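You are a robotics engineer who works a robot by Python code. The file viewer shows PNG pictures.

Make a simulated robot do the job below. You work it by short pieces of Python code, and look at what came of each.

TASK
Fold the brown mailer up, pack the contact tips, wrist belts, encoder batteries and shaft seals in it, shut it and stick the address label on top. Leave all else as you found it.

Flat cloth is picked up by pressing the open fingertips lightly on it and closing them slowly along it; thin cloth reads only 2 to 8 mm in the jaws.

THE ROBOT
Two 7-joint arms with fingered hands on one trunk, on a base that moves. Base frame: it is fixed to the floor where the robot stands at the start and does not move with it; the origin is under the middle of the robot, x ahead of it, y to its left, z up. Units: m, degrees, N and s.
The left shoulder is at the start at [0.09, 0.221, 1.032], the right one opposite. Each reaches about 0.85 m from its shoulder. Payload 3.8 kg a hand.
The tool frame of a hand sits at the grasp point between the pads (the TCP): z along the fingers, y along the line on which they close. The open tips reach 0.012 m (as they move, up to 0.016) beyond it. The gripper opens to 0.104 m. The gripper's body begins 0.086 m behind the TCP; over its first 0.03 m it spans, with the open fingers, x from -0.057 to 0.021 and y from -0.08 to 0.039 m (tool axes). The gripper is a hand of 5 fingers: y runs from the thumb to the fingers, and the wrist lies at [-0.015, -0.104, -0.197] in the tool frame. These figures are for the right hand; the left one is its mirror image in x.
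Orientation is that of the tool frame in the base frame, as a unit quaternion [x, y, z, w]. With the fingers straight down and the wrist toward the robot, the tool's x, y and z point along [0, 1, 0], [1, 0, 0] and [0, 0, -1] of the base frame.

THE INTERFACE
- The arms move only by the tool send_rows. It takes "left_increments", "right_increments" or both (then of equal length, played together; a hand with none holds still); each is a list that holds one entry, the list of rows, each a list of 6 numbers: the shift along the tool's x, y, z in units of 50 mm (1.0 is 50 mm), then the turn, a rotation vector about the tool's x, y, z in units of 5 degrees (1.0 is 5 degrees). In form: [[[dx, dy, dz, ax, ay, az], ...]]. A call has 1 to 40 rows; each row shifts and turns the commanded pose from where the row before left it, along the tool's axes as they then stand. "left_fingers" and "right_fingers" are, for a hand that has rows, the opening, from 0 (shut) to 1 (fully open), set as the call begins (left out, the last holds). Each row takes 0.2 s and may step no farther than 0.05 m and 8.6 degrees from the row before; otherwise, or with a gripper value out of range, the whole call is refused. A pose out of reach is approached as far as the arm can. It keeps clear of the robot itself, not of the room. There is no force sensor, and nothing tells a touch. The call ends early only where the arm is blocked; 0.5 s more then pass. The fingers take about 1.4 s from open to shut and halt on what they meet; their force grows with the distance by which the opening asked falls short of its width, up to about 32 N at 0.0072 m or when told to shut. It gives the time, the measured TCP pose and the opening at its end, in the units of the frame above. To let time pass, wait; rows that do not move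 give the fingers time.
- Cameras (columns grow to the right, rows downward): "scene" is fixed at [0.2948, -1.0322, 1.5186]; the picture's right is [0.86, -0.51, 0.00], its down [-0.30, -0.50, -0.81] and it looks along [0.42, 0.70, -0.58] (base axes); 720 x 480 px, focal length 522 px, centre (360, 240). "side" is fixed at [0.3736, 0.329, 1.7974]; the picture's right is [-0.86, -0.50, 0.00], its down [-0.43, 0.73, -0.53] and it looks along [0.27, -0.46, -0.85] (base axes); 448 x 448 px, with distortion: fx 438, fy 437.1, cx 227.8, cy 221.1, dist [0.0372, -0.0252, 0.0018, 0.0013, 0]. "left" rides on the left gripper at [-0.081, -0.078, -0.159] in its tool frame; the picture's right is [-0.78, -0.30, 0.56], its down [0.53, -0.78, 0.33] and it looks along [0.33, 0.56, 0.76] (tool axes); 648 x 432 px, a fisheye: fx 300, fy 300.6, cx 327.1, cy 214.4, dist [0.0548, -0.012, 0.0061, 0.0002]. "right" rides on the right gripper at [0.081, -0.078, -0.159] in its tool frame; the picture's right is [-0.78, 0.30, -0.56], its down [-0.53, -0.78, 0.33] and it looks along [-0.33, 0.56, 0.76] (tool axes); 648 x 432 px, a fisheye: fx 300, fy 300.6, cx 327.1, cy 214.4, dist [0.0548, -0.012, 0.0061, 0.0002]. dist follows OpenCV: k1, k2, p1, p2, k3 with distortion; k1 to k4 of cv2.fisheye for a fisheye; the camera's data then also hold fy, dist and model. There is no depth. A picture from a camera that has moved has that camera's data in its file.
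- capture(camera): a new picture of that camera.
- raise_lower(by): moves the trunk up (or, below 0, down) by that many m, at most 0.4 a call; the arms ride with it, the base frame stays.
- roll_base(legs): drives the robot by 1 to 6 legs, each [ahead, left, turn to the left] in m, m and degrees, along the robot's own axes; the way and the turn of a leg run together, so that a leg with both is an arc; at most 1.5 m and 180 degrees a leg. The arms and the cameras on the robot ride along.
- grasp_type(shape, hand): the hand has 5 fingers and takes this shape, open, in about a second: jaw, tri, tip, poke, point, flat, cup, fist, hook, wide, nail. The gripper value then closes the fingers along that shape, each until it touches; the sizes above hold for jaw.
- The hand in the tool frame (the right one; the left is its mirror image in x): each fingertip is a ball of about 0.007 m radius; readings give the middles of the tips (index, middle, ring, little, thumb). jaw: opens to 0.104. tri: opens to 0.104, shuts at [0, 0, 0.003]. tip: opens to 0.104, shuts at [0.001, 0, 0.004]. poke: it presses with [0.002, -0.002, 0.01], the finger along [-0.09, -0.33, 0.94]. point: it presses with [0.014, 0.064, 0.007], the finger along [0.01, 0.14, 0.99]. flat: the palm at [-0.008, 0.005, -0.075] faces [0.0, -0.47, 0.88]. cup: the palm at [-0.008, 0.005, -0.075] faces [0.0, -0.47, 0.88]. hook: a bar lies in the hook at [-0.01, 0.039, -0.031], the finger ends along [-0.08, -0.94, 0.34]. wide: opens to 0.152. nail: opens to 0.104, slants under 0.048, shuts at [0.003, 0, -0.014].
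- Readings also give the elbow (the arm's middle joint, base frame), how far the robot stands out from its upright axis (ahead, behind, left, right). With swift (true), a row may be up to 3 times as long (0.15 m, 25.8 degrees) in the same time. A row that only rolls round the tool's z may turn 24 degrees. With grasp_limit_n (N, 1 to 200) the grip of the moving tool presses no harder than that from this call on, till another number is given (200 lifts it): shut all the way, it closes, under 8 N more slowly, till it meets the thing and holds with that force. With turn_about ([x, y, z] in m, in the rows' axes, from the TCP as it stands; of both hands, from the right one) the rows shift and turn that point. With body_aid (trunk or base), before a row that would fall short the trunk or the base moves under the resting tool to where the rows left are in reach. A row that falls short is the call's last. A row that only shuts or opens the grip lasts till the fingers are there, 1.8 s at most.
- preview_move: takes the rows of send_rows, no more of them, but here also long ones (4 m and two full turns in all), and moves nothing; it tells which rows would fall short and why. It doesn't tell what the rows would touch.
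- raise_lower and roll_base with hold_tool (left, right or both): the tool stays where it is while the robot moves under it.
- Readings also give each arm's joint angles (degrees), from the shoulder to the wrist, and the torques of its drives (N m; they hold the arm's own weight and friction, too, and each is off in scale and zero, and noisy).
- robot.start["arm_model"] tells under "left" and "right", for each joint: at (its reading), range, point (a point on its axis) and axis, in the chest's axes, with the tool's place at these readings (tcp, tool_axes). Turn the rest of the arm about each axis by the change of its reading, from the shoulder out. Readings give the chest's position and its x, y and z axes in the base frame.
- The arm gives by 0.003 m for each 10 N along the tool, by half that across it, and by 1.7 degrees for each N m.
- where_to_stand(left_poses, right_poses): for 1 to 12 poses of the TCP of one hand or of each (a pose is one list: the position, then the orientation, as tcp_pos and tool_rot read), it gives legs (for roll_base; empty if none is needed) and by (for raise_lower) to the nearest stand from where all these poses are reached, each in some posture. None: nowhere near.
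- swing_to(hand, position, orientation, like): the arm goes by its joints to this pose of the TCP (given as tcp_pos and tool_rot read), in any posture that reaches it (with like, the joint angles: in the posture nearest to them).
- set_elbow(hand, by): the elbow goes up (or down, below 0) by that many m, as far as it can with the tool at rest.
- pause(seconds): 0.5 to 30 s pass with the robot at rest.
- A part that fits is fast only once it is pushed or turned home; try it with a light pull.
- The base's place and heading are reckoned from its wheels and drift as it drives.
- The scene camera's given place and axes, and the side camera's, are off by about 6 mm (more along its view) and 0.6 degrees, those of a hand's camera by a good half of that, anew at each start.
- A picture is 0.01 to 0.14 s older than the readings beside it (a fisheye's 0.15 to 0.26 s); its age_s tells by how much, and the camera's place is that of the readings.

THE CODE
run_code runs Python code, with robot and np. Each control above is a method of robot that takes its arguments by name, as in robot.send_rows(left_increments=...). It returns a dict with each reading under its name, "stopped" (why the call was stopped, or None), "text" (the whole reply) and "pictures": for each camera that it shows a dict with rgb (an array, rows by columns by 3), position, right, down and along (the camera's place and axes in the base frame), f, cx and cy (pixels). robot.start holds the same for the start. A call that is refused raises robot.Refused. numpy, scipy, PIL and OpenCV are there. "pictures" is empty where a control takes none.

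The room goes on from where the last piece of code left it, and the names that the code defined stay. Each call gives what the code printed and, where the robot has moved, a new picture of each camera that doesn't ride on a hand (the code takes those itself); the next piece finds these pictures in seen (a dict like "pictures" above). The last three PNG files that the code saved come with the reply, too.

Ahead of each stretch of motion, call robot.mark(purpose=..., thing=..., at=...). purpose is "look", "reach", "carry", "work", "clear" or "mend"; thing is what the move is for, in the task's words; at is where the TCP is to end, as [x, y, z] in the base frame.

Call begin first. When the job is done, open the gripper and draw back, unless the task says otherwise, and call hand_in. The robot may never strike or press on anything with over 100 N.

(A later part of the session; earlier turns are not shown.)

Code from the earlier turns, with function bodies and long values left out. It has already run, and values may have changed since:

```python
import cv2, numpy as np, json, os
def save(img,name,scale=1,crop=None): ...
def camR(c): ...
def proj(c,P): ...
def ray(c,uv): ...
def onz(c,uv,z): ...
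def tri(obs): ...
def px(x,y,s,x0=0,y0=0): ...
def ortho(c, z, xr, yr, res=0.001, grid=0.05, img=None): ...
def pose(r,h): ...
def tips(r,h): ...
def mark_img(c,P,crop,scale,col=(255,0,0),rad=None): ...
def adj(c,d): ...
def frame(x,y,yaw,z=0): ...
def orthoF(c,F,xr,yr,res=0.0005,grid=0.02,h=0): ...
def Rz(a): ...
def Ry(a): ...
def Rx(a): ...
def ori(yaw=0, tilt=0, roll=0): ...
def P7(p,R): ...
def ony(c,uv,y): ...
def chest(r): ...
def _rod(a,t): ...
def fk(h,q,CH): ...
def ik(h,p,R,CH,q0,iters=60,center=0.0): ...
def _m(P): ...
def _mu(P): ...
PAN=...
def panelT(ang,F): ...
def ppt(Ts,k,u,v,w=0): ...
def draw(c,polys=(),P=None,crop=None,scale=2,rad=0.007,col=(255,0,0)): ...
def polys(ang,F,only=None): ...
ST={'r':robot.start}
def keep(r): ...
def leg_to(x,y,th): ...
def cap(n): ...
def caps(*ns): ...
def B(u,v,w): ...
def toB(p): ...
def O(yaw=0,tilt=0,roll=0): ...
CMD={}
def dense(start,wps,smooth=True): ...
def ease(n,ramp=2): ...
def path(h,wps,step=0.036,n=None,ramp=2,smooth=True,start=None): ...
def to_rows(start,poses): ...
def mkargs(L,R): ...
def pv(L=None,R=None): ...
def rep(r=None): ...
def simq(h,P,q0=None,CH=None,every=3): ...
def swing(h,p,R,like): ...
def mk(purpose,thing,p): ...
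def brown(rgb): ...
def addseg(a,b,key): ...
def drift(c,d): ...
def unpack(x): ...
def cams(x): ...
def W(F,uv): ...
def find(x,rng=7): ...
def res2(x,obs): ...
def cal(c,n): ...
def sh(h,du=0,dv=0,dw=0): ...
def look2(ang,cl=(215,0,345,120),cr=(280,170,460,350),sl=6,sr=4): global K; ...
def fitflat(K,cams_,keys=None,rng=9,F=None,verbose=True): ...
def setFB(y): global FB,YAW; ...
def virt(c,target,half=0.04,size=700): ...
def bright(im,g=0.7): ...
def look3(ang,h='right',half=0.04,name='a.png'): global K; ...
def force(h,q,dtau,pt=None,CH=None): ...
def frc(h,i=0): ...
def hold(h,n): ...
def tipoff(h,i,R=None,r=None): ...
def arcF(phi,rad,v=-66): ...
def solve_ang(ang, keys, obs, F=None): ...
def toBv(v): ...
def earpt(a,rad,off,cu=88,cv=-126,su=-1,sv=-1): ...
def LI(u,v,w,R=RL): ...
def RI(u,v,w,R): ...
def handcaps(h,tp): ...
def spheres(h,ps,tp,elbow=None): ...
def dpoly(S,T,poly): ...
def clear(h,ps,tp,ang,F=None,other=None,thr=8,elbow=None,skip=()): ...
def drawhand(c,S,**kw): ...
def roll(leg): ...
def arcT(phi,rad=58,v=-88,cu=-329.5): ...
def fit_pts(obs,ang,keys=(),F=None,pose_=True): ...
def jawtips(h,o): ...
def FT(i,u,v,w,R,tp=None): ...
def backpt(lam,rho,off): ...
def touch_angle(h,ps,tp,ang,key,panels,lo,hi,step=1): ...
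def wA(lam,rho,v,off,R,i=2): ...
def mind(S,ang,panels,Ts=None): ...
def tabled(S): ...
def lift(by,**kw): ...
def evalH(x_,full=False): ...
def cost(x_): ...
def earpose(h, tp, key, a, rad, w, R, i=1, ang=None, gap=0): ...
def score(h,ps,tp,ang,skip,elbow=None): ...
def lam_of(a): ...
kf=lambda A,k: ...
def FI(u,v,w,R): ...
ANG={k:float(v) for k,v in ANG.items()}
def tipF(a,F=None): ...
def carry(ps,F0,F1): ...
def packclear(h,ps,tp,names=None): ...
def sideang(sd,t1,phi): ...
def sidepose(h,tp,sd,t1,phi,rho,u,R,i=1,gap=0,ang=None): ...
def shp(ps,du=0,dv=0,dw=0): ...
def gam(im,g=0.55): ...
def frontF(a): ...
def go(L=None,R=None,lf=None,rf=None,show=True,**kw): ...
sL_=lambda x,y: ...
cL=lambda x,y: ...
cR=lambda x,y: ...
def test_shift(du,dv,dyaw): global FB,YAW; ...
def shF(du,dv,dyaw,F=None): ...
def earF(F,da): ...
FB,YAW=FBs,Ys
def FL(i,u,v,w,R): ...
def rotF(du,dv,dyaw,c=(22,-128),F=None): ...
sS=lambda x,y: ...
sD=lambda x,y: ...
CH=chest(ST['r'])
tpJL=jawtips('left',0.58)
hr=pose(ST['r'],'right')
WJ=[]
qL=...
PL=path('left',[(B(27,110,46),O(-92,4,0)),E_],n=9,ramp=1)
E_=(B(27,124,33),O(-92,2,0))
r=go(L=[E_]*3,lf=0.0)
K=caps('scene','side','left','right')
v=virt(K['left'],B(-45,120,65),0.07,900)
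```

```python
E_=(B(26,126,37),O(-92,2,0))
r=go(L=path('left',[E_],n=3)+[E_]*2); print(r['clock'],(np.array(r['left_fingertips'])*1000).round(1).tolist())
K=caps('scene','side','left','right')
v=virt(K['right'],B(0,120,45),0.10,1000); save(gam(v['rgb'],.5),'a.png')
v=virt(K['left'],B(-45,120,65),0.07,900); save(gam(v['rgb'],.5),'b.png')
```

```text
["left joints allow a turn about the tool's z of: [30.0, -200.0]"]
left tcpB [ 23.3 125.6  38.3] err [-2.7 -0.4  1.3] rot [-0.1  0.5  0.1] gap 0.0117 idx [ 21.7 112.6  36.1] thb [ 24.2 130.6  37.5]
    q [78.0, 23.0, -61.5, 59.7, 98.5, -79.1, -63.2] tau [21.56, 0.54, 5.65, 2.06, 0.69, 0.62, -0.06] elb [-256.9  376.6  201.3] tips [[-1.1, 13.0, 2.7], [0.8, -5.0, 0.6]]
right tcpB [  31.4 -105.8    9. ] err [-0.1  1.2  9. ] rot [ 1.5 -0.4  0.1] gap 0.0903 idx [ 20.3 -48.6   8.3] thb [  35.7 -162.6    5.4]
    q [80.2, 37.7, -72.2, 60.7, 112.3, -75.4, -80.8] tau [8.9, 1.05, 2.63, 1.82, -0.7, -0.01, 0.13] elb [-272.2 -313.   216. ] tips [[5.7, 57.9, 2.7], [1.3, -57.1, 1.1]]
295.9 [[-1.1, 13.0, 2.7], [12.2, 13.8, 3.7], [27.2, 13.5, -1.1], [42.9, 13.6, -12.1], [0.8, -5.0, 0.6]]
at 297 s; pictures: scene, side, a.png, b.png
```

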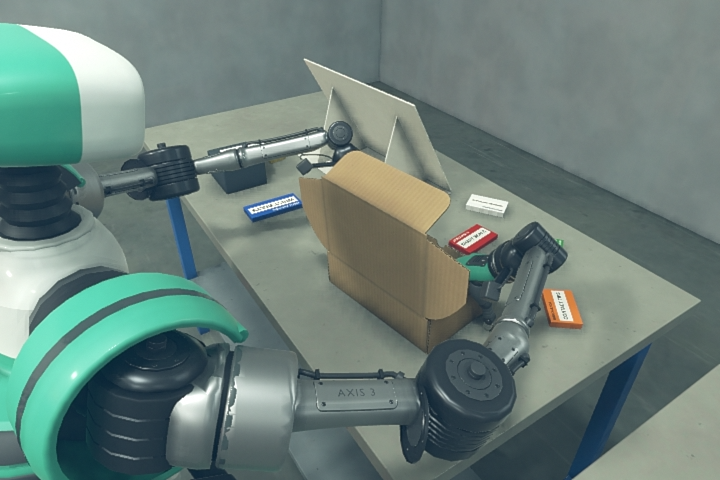

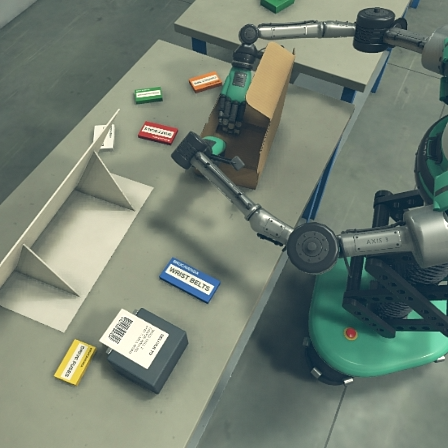

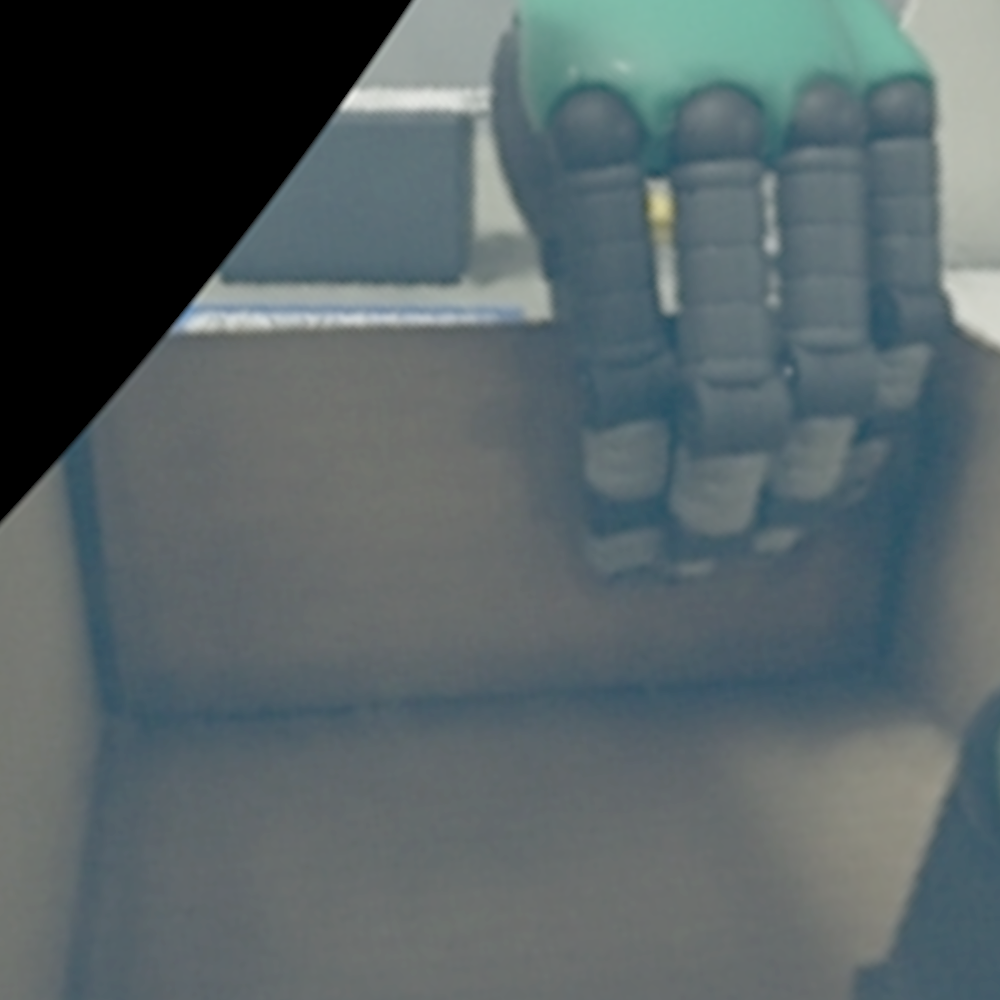

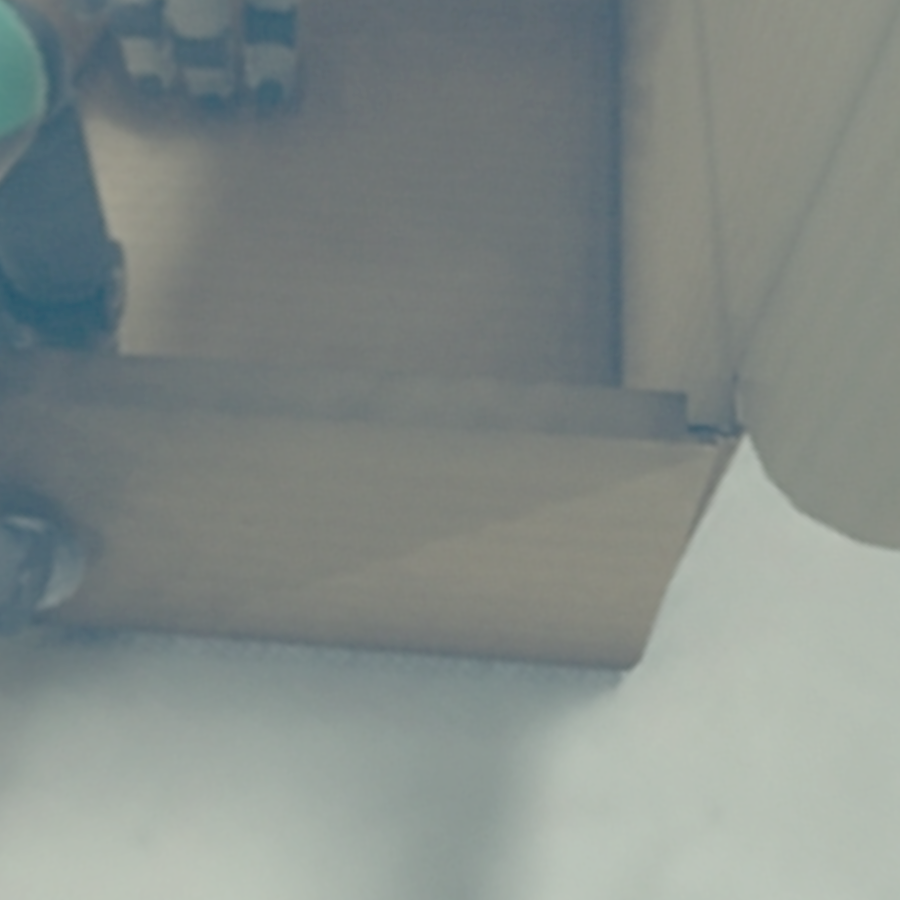

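```python
mk('clear','left side wall of the mailer',CMD['left'][0])
r=go(L=[shp(CMD['left'],0,-3,0)]*3,lf=0.35); print(r['clock'],(np.array(r['left_fingertips'])*1000).round(1).tolist())
K=caps('scene','side','left','right')
v=virt(K['right'],B(0,120,45),0.10,1000); save(gam(v['rgb'],.5),'a.png')
v=virt(K['left'],B(-45,120,65),0.07,900); save(gam(v['rgb'],.5),'b.png')
v=virt(K['left'],B(-20,-110,45),0.10,900); save(gam(v['rgb'],.5),'c.png')
```

```text
["left joints allow a turn about the tool's z of: [30.0, -200.0]"]
left tcpB [ 25.4 123.7  37.1] err [-0.6  0.7  0.1] rot [-0.2  0.2  0.3] gap 0.035 idx [18.9 98.5 33.9] thb [ 26.1 149.2  33.7]
    q [78.2, 22.4, -61.5, 59.1, 98.3, -78.9, -63.3] tau [18.8, 0.18, 4.52, 1.68, 0.43, 0.26, 0.03] elb [-253.7  373.   202.5] tips [[-5.7, 25.3, 4.2], [0.0, -25.6, 2.4]]
right tcpB [  31.4 -105.9    8.9] err [-0.1  1.1  8.9] rot [ 1.4 -0.3 -0.1] gap 0.0902 idx [ 20.5 -48.7   8.1] thb [  35.5 -162.8    5.4]
    q [80.2, 37.8, -72.2, 60.7, 112.2, -75.3, -80.6] tau [9.06, 1.29, 2.59, 2.26, -0.59, -0.03, 0.02] elb [-272.2 -313.   216. ] tips [[5.7, 57.9, 2.7], [1.3, -57.1, 1.1]]
298.8 [[-5.7, 25.3, 4.2], [11.1, 25.0, 4.1], [27.0, 24.6, 0.4], [43.4, 28.1, -12.3], [0.0, -25.6, 2.4]]
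at 300 s; pictures: scene, side, a.png, b.png, c.png
```

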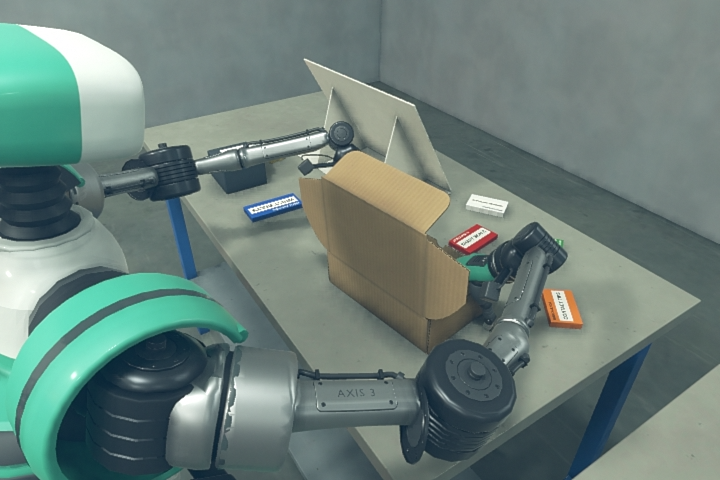

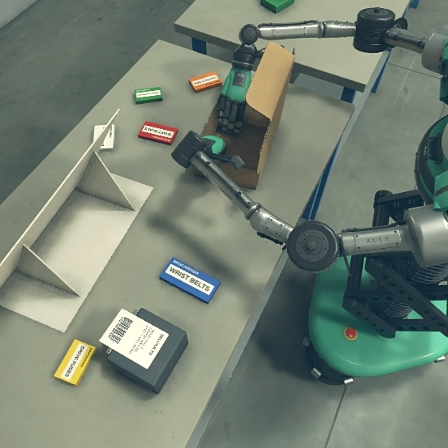

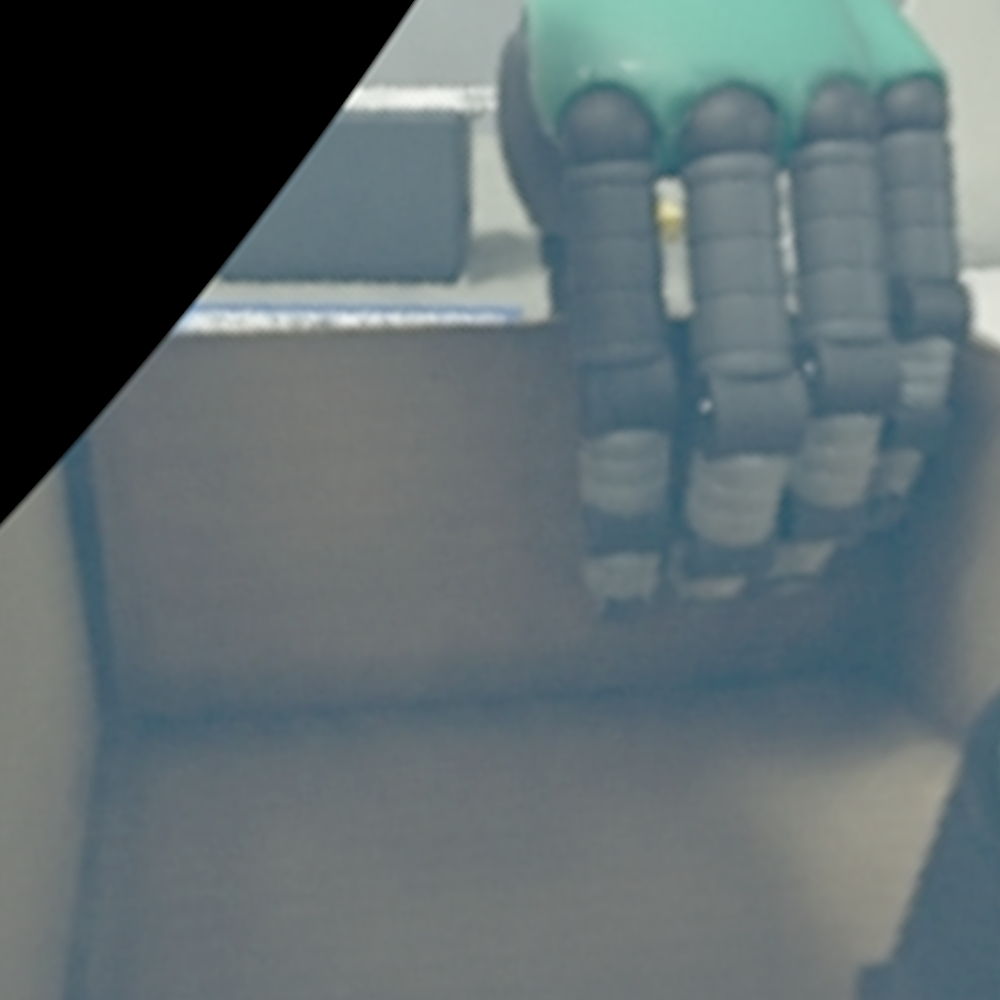

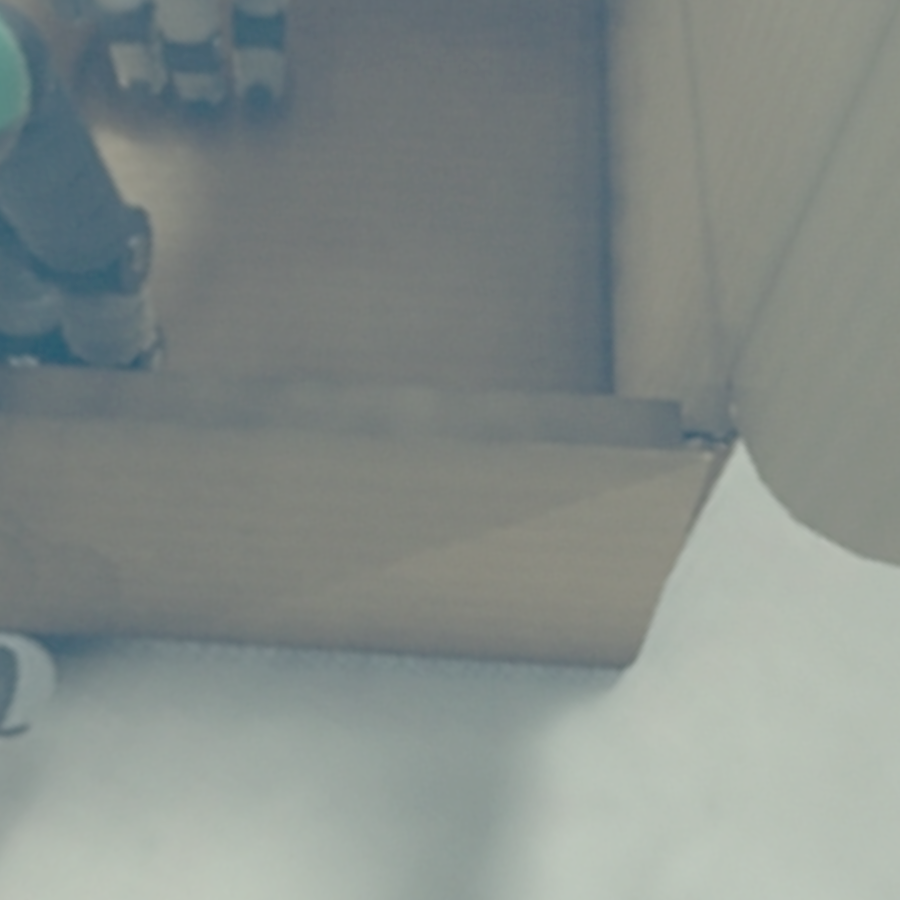

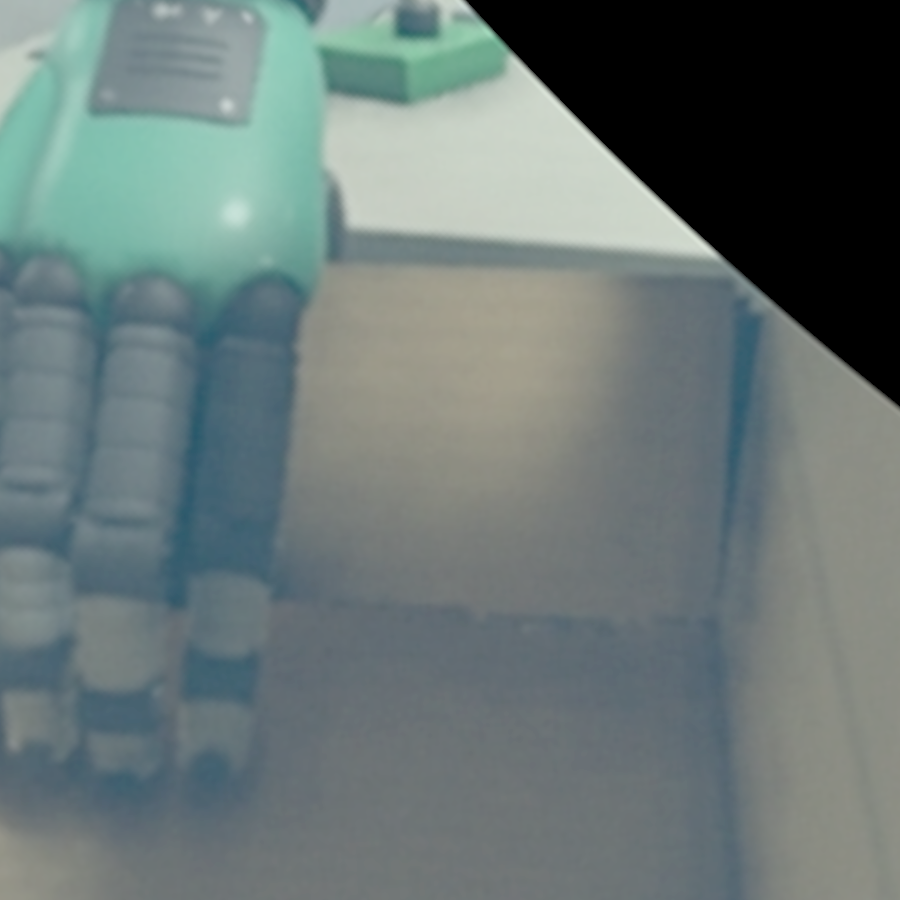

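```python
def onv(c,uv,vv):
    o=c['position']; d=ray(c,uv); d=np.asarray(d).ravel(); n=FB[:3,1]; t=((B(0,vv,0)-o)@n)/(d@n); return toB(o+t*d)
vR=virt(K['right'],B(0,120,45),0.10,1000); vL=virt(K['left'],B(-20,-110,45),0.10,900)
for p in ((180,331),(550,321)): print('left roll top',onv(vR,p,121))
for p in ((140,722),(700,695)): print('left panel bottom',onv(vR,p,120))
for p in ((335,263),(735,278)): print('right roll top',onv(vL,p,-123))
print('back wall top right',onv(vL,(765,305),-126))
vL2=virt(K['left'],B(-70,-120,70),0.04,800); save(gam(vL2['rgb'],.5),'a.png')
vR2=virt(K['right'],B(-70,-125,78),0.022,800); save(gam(vR2['rgb'],.5),'b.png')
vL3=virt(K['left'],B(-72,121,78),0.022,800); save(gam(vL3['rgb'],.5),'c.png')
print(toB(K['left']['position']),toB(K['right']['position']))
```

```text
left roll top [-60.9 121.   81.7]
left roll top [ 10.  121.   80.9]
left panel bottom [-73.5 120.    1.8]
left panel bottom [ 43.1 120.   -1.3]
right roll top [   6.7 -123.    83.3]
right roll top [ -80.7 -123.    82.7]
back wall top right [ -87.9 -126.    75.7]
[-50.4 209.9 197.5] [ -53.5 -201.5  157.1]
at 300 s; pictures: a.png, b.png, c.png
```

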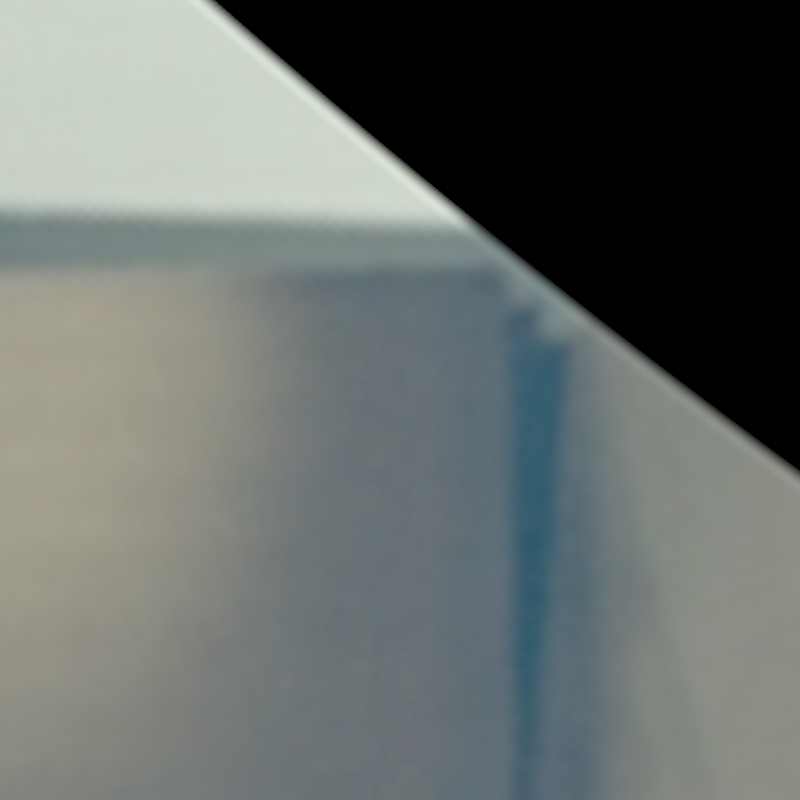

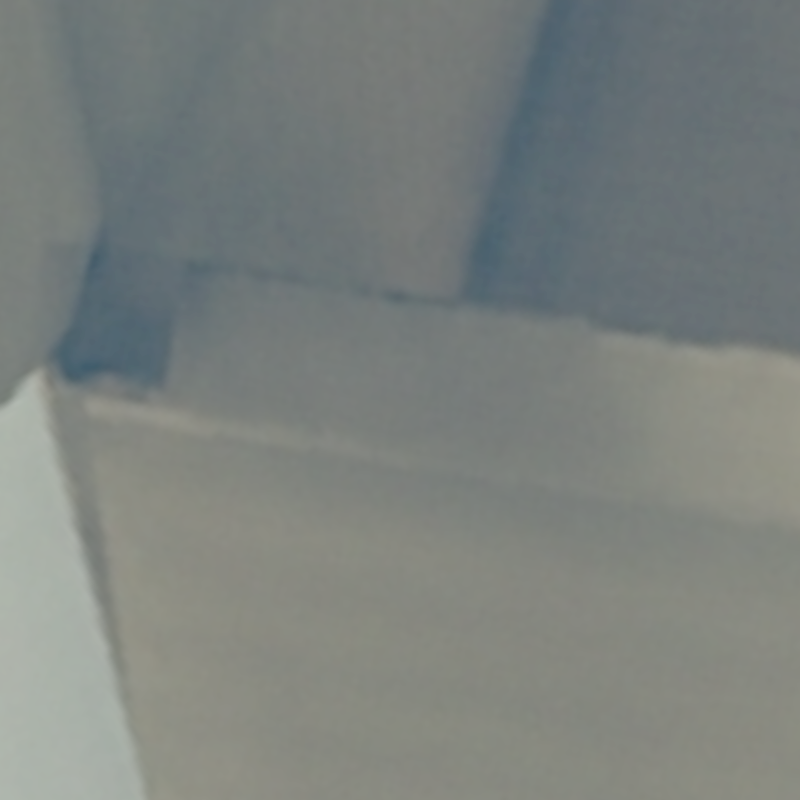

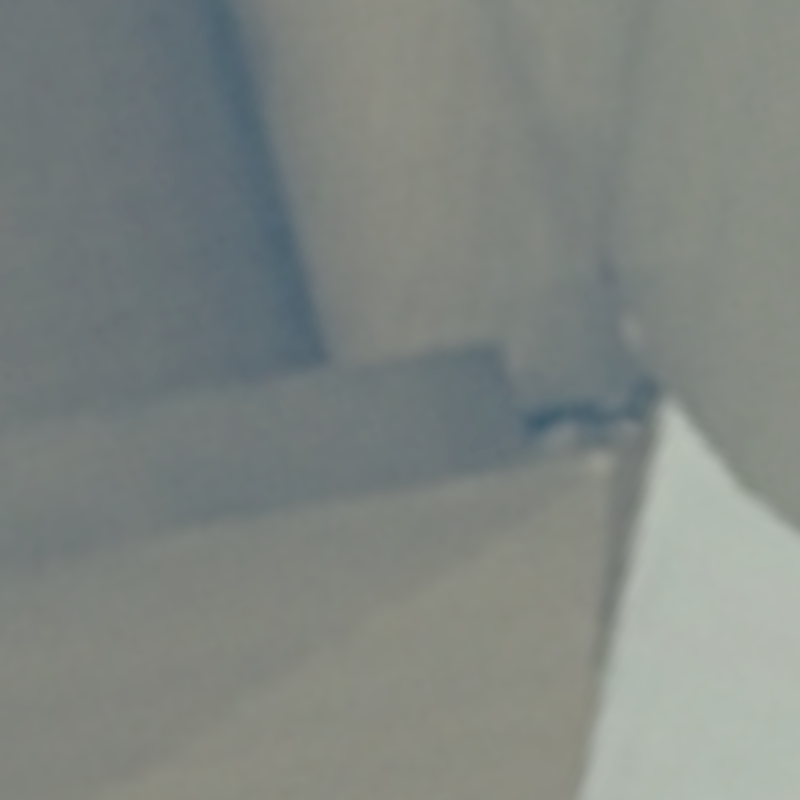

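```python
A_=(B(28,-108,36),O(93,2,0)); E_=(B(27,-127,27),O(92,1,0))
mk('mend','right side wall of the mailer (lock it)',E_[0]); go(R=path('right',[A_],n=4),show=False)
PR=hold('right',3)+path('right',[E_],n=9,ramp=1)+[E_]
r=go(R=PR,rf=0.0,grasp_limit_n=200); print(r['clock'],(np.array(r['right_fingertips'])*1000).round(1).tolist())
K=caps('scene','side','left','right')
vL=virt(K['left'],B(-20,-115,45),0.10,1000); save(gam(vL['rgb'],.5),'a.png')
vR2=virt(K['right'],B(-60,-125,70),0.05,800); save(gam(vR2['rgb'],.5),'b.png')
```

```text
["right joints allow a turn about the tool's z of: [230.0, -30.0]"]
["right joints allow a turn about the tool's z of: [230.0, -30.0]"]
left tcpB [ 25.1 123.2  37.2] err [-0.9  0.2  0.2] rot [-0.2  0.2  0.3] gap 0.0367 idx [18.6 97.9 34. ] thb [ 25.8 148.7  33.8]
    q [78.4, 22.5, -61.4, 59.4, 98.3, -79.0, -63.0] tau [18.57, 1.19, 4.77, 2.05, 0.52, 0.39, -0.05] elb [-250.   374.8  200.8] tips [[-5.7, 25.3, 4.2], [0.0, -25.6, 2.4]]
right tcpB [  26.3 -127.1   31.5] err [-0.7 -0.1  4.5] rot [ 0.3 -0.   0.1] gap 0.0125 idx [  16.3 -115.5   28.8] thb [  24.3 -133.4   31.6]
    q [84.0, 39.6, -74.2, 60.3, 114.1, -79.2, -75.6] tau [13.51, 1.48, 6.32, 1.47, 0.41, 0.77, 0.04] elb [-272.2 -321.6  228.4] tips [[9.6, 11.9, 3.0], [2.2, -6.2, -0.2]]
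305.7 [[9.6, 11.9, 3.0], [-9.5, 12.8, 1.7], [-27.6, 11.9, -0.2], [-42.6, 12.6, -10.9], [2.2, -6.2, -0.2]]
at 306 s; pictures: scene, side, a.png, b.png
```

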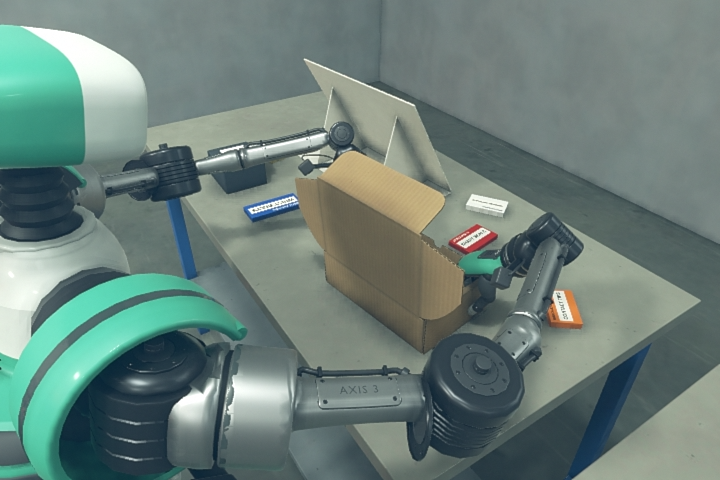

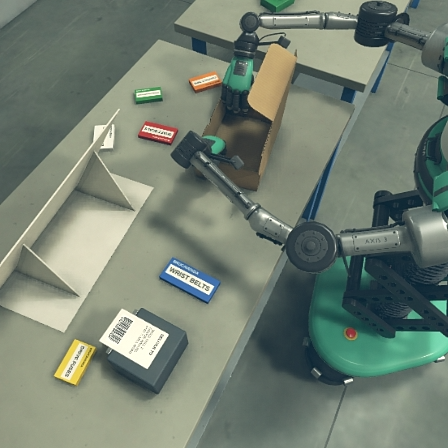

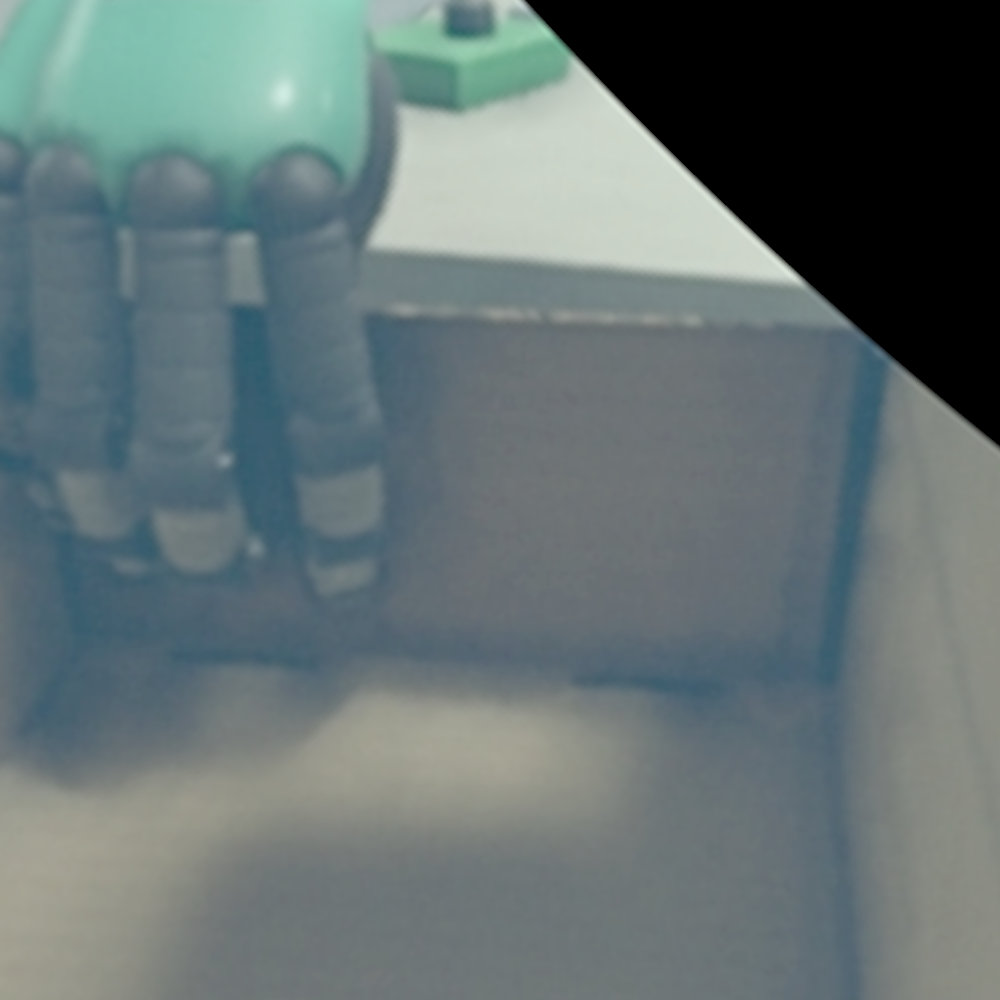

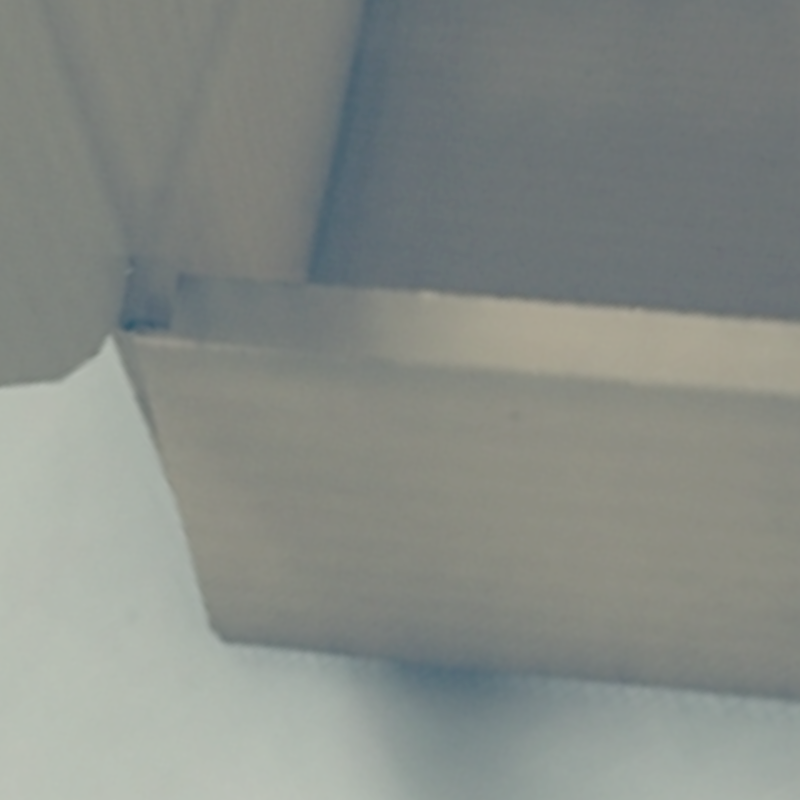

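```python
A_=(B(27,-122,25),O(92,1,0))
r=go(R=[shp(CMD['right'],0,2,-1),A_,A_],rf=0.17); print(r['clock'],(np.array(r['right_fingertips'])*1000).round(1).tolist())
K=caps('left','right')
vL=virt(K['left'],B(-20,-115,45),0.10,1000); save(gam(vL['rgb'],.5),'a.png')
```

```text
["right joints allow a turn about the tool's z of: [230.0, -30.0]"]
left tcpB [ 26.5 123.5  37.1] err [0.5 0.5 0.1] rot [-0.2  0.2  0.3] gap 0.0367 idx [20.  98.2 33.9] thb [ 27.2 149.   33.7]
    q [78.4, 22.6, -61.4, 59.4, 98.3, -79.0, -63.0] tau [18.81, 0.55, 4.21, 2.33, 0.5, 0.32, 0.03] elb [-250.   374.8  200.8] tips [[-5.7, 25.3, 4.2], [0.0, -25.6, 2.4]]
right tcpB [  27.6 -122.8   24.7] err [ 0.6 -0.8 -0.3] rot [ 0.4  0.3 -0. ] gap 0.0187 idx [  16.2 -107.8   21.1] thb [  25.7 -133.    23.8]
    q [83.6, 38.9, -74.3, 60.0, 113.9, -78.8, -75.4] tau [15.48, 0.95, 7.62, 2.71, 0.89, 0.13, 0.16] elb [-272.1 -316.   226.9] tips [[10.8, 15.3, 4.0], [2.2, -10.2, 0.7]]
306.8 [[10.8, 15.3, 4.0], [-11.0, 14.9, 1.9], [-28.2, 14.0, -0.4], [-42.2, 15.9, -12.2], [2.2, -10.2, 0.7]]
at 307 s; pictures: scene, side, a.png
```

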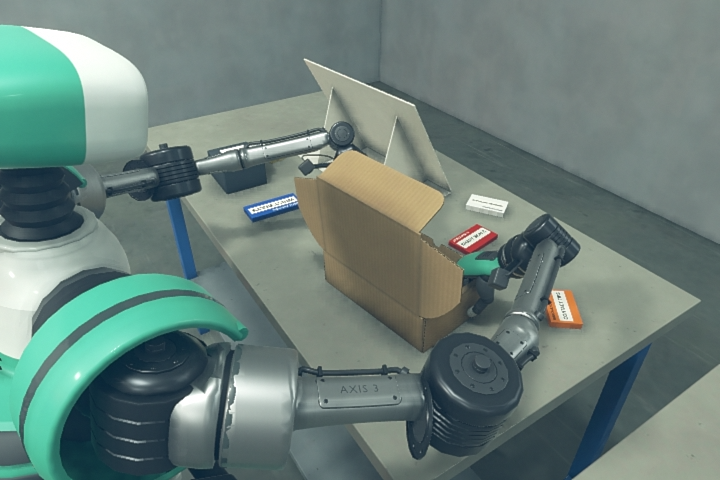

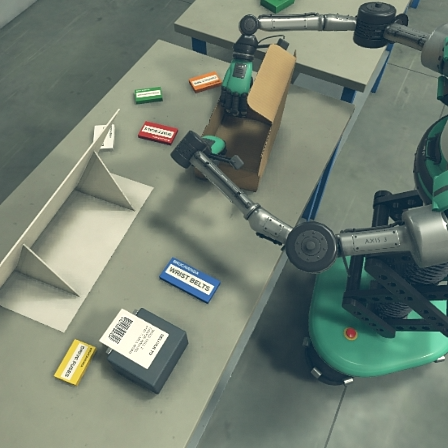

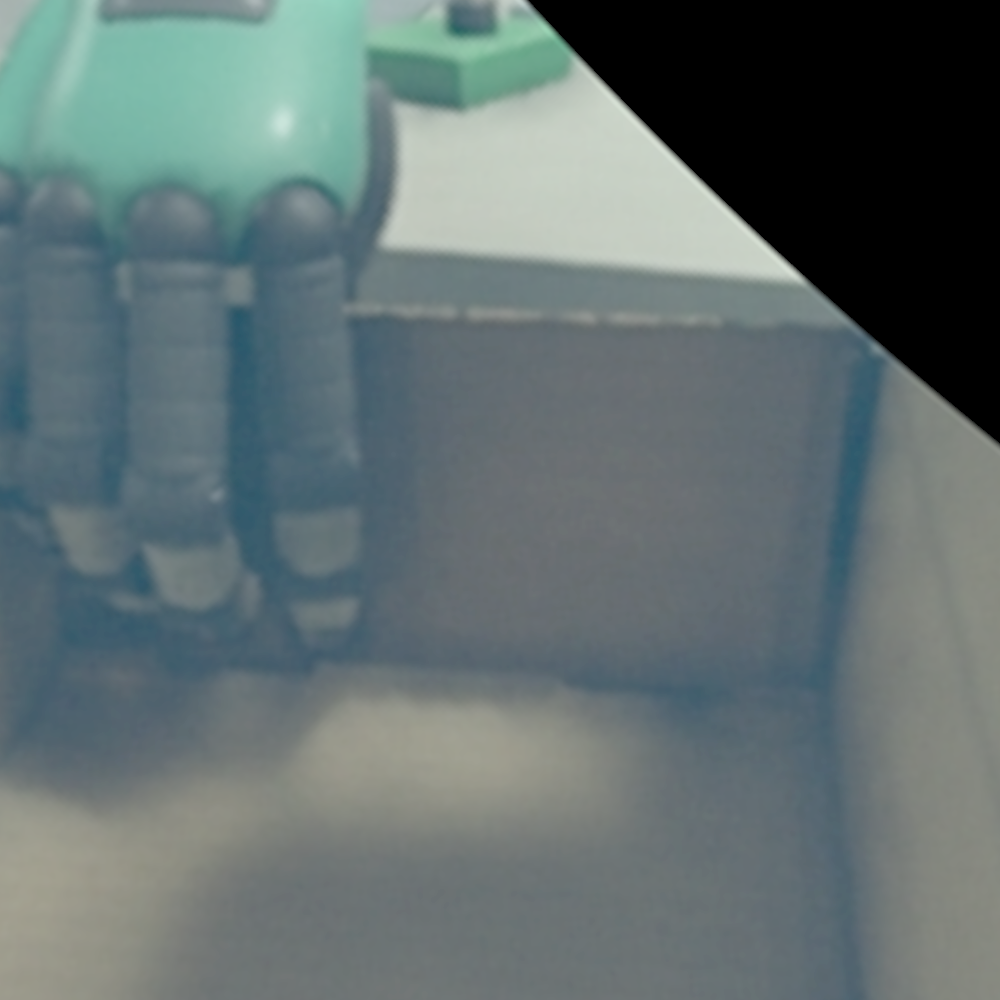

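```python
A_=(B(27,-120,28),O(92,1,0))
r=go(R=[A_]*2,rf=0.36); print(r['clock'],(np.array(r['right_fingertips'])*1000).round(1).tolist())
K=caps('left','right')
vL=virt(K['left'],B(-20,-115,45),0.10,1000); save(gam(vL['rgb'],.5),'a.png')
vR2=virt(K['right'],B(-30,-115,60),0.08,800); save(gam(vR2['rgb'],.5),'b.png')
```

```text
["right joints allow a turn about the tool's z of: [230.0, -30.0]"]
left tcpB [ 26.5 123.6  36.9] err [ 0.5  0.6 -0.1] rot [-0.2  0.2  0.3] gap 0.0367 idx [20.  98.3 33.7] thb [ 27.2 149.1  33.5]
    q [78.4, 22.6, -61.4, 59.4, 98.3, -79.0, -63.0] tau [18.81, 0.64, 4.08, 2.21, 0.46, 0.32, 0.03] elb [-250.   374.8  200.8] tips [[-5.7, 25.3, 4.2], [0.0, -25.6, 2.4]]
right tcpB [  26.6 -120.9   27.7] err [-0.4 -0.9 -0.3] rot [0.3 0.3 0.1] gap 0.0409 idx [ 19.  -92.7  24.5] thb [  28.  -148.    24.1]
    q [83.8, 38.8, -74.2, 60.2, 113.8, -78.9, -75.0] tau [15.83, 2.24, 7.92, 2.14, 0.75, 0.21, 0.1] elb [-270.8 -317.6  230.4] tips [[6.5, 28.4, 3.9], [-0.5, -27.2, 3.0]]
307.7 [[6.5, 28.4, 3.9], [-11.1, 28.7, 3.9], [-27.4, 26.3, -0.2], [-43.1, 29.2, -11.6], [-0.5, -27.2, 3.0]]
at 308 s; pictures: scene, side, a.png, b.png
```

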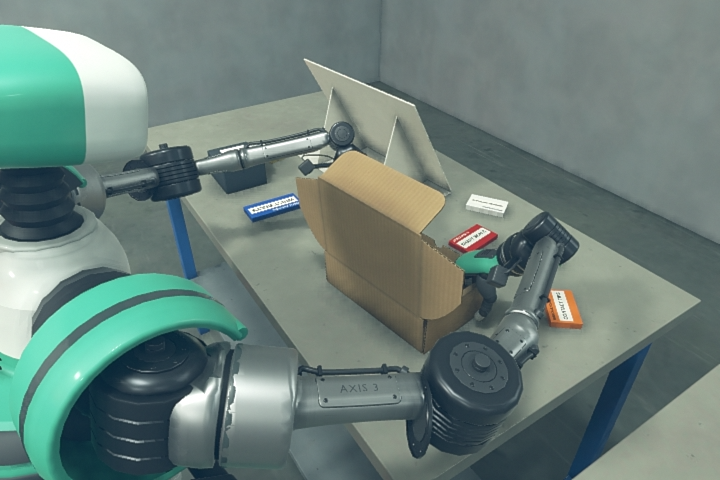

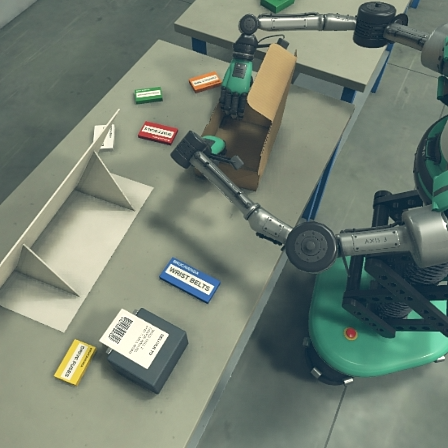

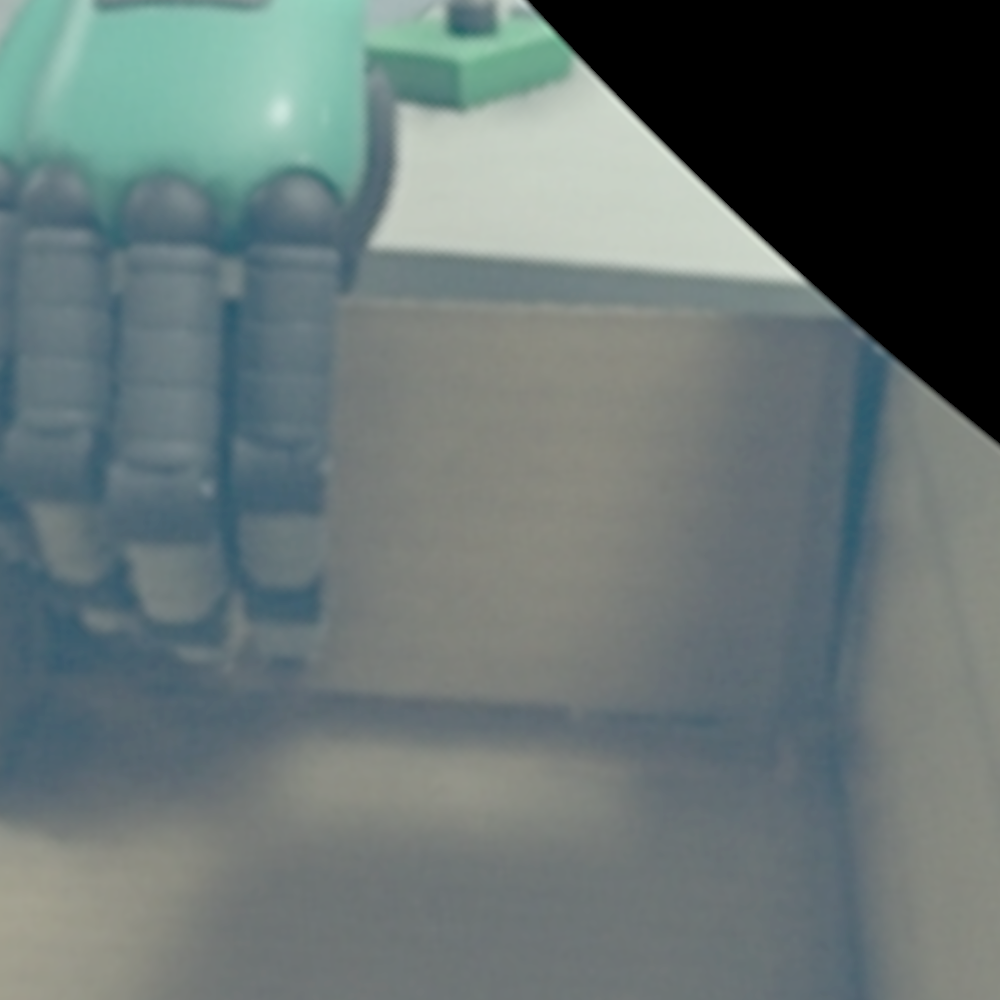

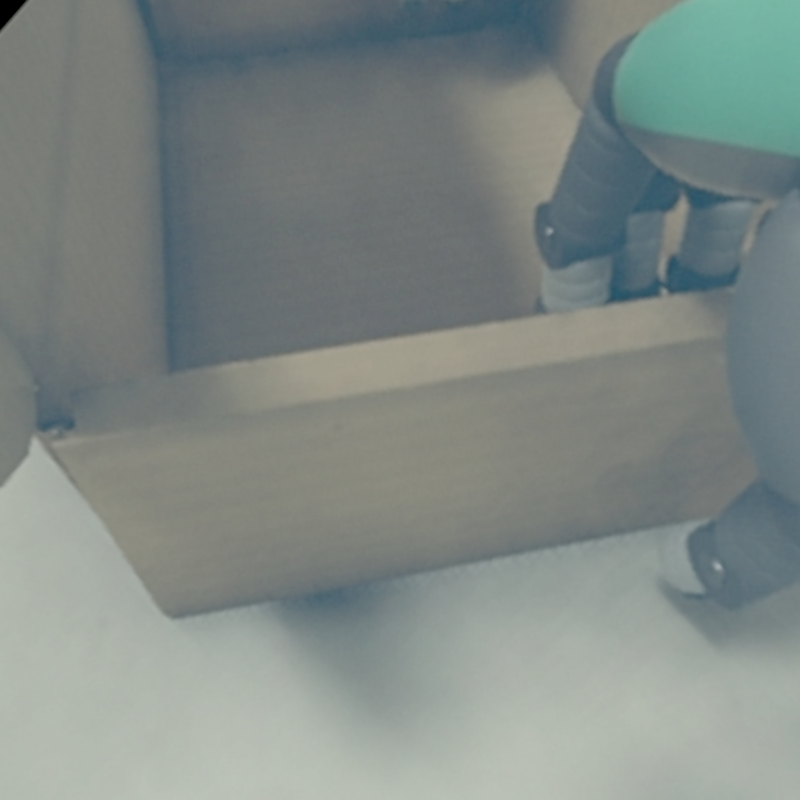

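```python
import inspect
caps('scene','side','left','right')
print(ANG)
print(PAN)
```

```text
{'front': 86, 'eFR': 90, 'eFL': 90, 'tuck': 70.0, 'back': 85, 'lid': -1, 'wR': 8, 'eBR': 90, 'wL': 0, 'sR': 88, 'rR': 50, 'iR': 88, 'eBL': 90}
{'base': (None, None, None, [(-84.5, -128.5), (84.5, -128.5), (84.5, 128.5), (-84.5, 128.5)]), 'front': ('base', (84.5, 0), (1, 0), [(84.5, -126), (164.5, -126), (164.5, 126), (84.5, 126)]), 'back': ('base', (-84.5, 0), (-1, 0), [(-84.5, -126), (-164.5, -126), (-164.5, 126), (-84.5, 126)]), 'eFL': ('front', (0, 126), (0, 1), [(88, 126), (88, 206), (146, 206), (158, 182), (162, 126)]), 'eFR': ('front', (0, -126), (0, -1), [(88, -126), (88, -206), (146, -206), (158, -182), (162, -126)]), 'eBL': ('back', (0, 126), (0, 1), [(-88, 126), (-88, 206), (-146, 206), (-158, 182), (-162, 126)]), 'eBR': ('back', (0, -126), (0, -1), [(-88, -126), (-88, -206), (-146, -206), (-158, -182), (-162, -126)]), 'lid': ('back', (-164.5, 0), (-1, 0), [(-164.5, -118), (-329.5, -118), (-329.5, 118), (-164.5, 118)]), 'wL': ('lid', (0, 118), (0, 1), [(-168, 118), (-173, 135), (-200, 165), (-237, 188), (-298, 188), (-323, 118)]), 'wR': ('lid', (0, -118), (0, -1), [(-168, -118), (-173, -135), (-200, -165), (-237, -188), (-298, -188), (-323, -118)]), 'tuck': ('lid', (-329.5, 0), (-1, 0), [(-329.5, -113), (-382, -113), (-396, -107), (-402.5, -92), (-402.5, 92), (-396, 107), (-382, 113), (-329.5, 113)]), 'sL': ('base', (0, 128.5), (0, 1), [(-85, 128.5), (85, 128.5), (85, 208.5), (-85, 208.5)]), 'rL': ('sL', (0, 208.5), (0, 1), [(-83, 208.5), (83, 208.5), (83, 215), (-83, 215)]), 'iL': ('rL', (0, 215), (0, 1), [(-82, 215), (82, 215), (80, 293), (-80, 293)]), 'sR': ('base', (0, -128.5), (0, -1), [(-85, -128.5), (85, -128.5), (85, -208.5), (-85, -208.5)]), 'rR': ('sR', (0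, -208.5), (0, -1), [(-83, -208.5), (83, -208.5), (83, -215), (-83, -215)]), 'iR': ('rR', (0, -215), (0, -1), [(-82, -215), (82, -215), (80, -293), (-80, -293)])}
at 308 s; pictures: none, as the robot has not moved
```

```python
K=caps('scene','side','left','right')
ims=[gam(virt(K['left'],B(-10,-115,45),0.11,700)['rgb'],0.8), gam(virt(K['side'],B(0,-115,45),0.12,700)['rgb'],0.8)]
save(np.hstack(ims),'a.png')
ims=[gam(virt(K['scene'],B(0,-115,45),0.13,700)['rgb'],0.8), gam(virt(K['right'],B(0,-120,50),0.10,700)['rgb'],0.8)]
save(np.hstack(ims),'b.png')
save(np.hstack([K['left']['rgb'],K['right']['rgb']]),'c.png')
print(toB(CMD['right'][0]),toB(CMD['left'][0]))
print(tips(ST['r'],'right') if 'r' in ST else None)
```

```text
[  27. -120.   28.] [ 26. 123.  37.]
[[ 0.7958 -0.5018  0.8865]
 [ 0.8127 -0.497   0.8864]
 [ 0.8291 -0.4953  0.8904]
 [ 0.8437 -0.4888  0.9017]
 [ 0.8167 -0.5538  0.8861]]
at 308 s; pictures: a.png, b.png, c.png
```

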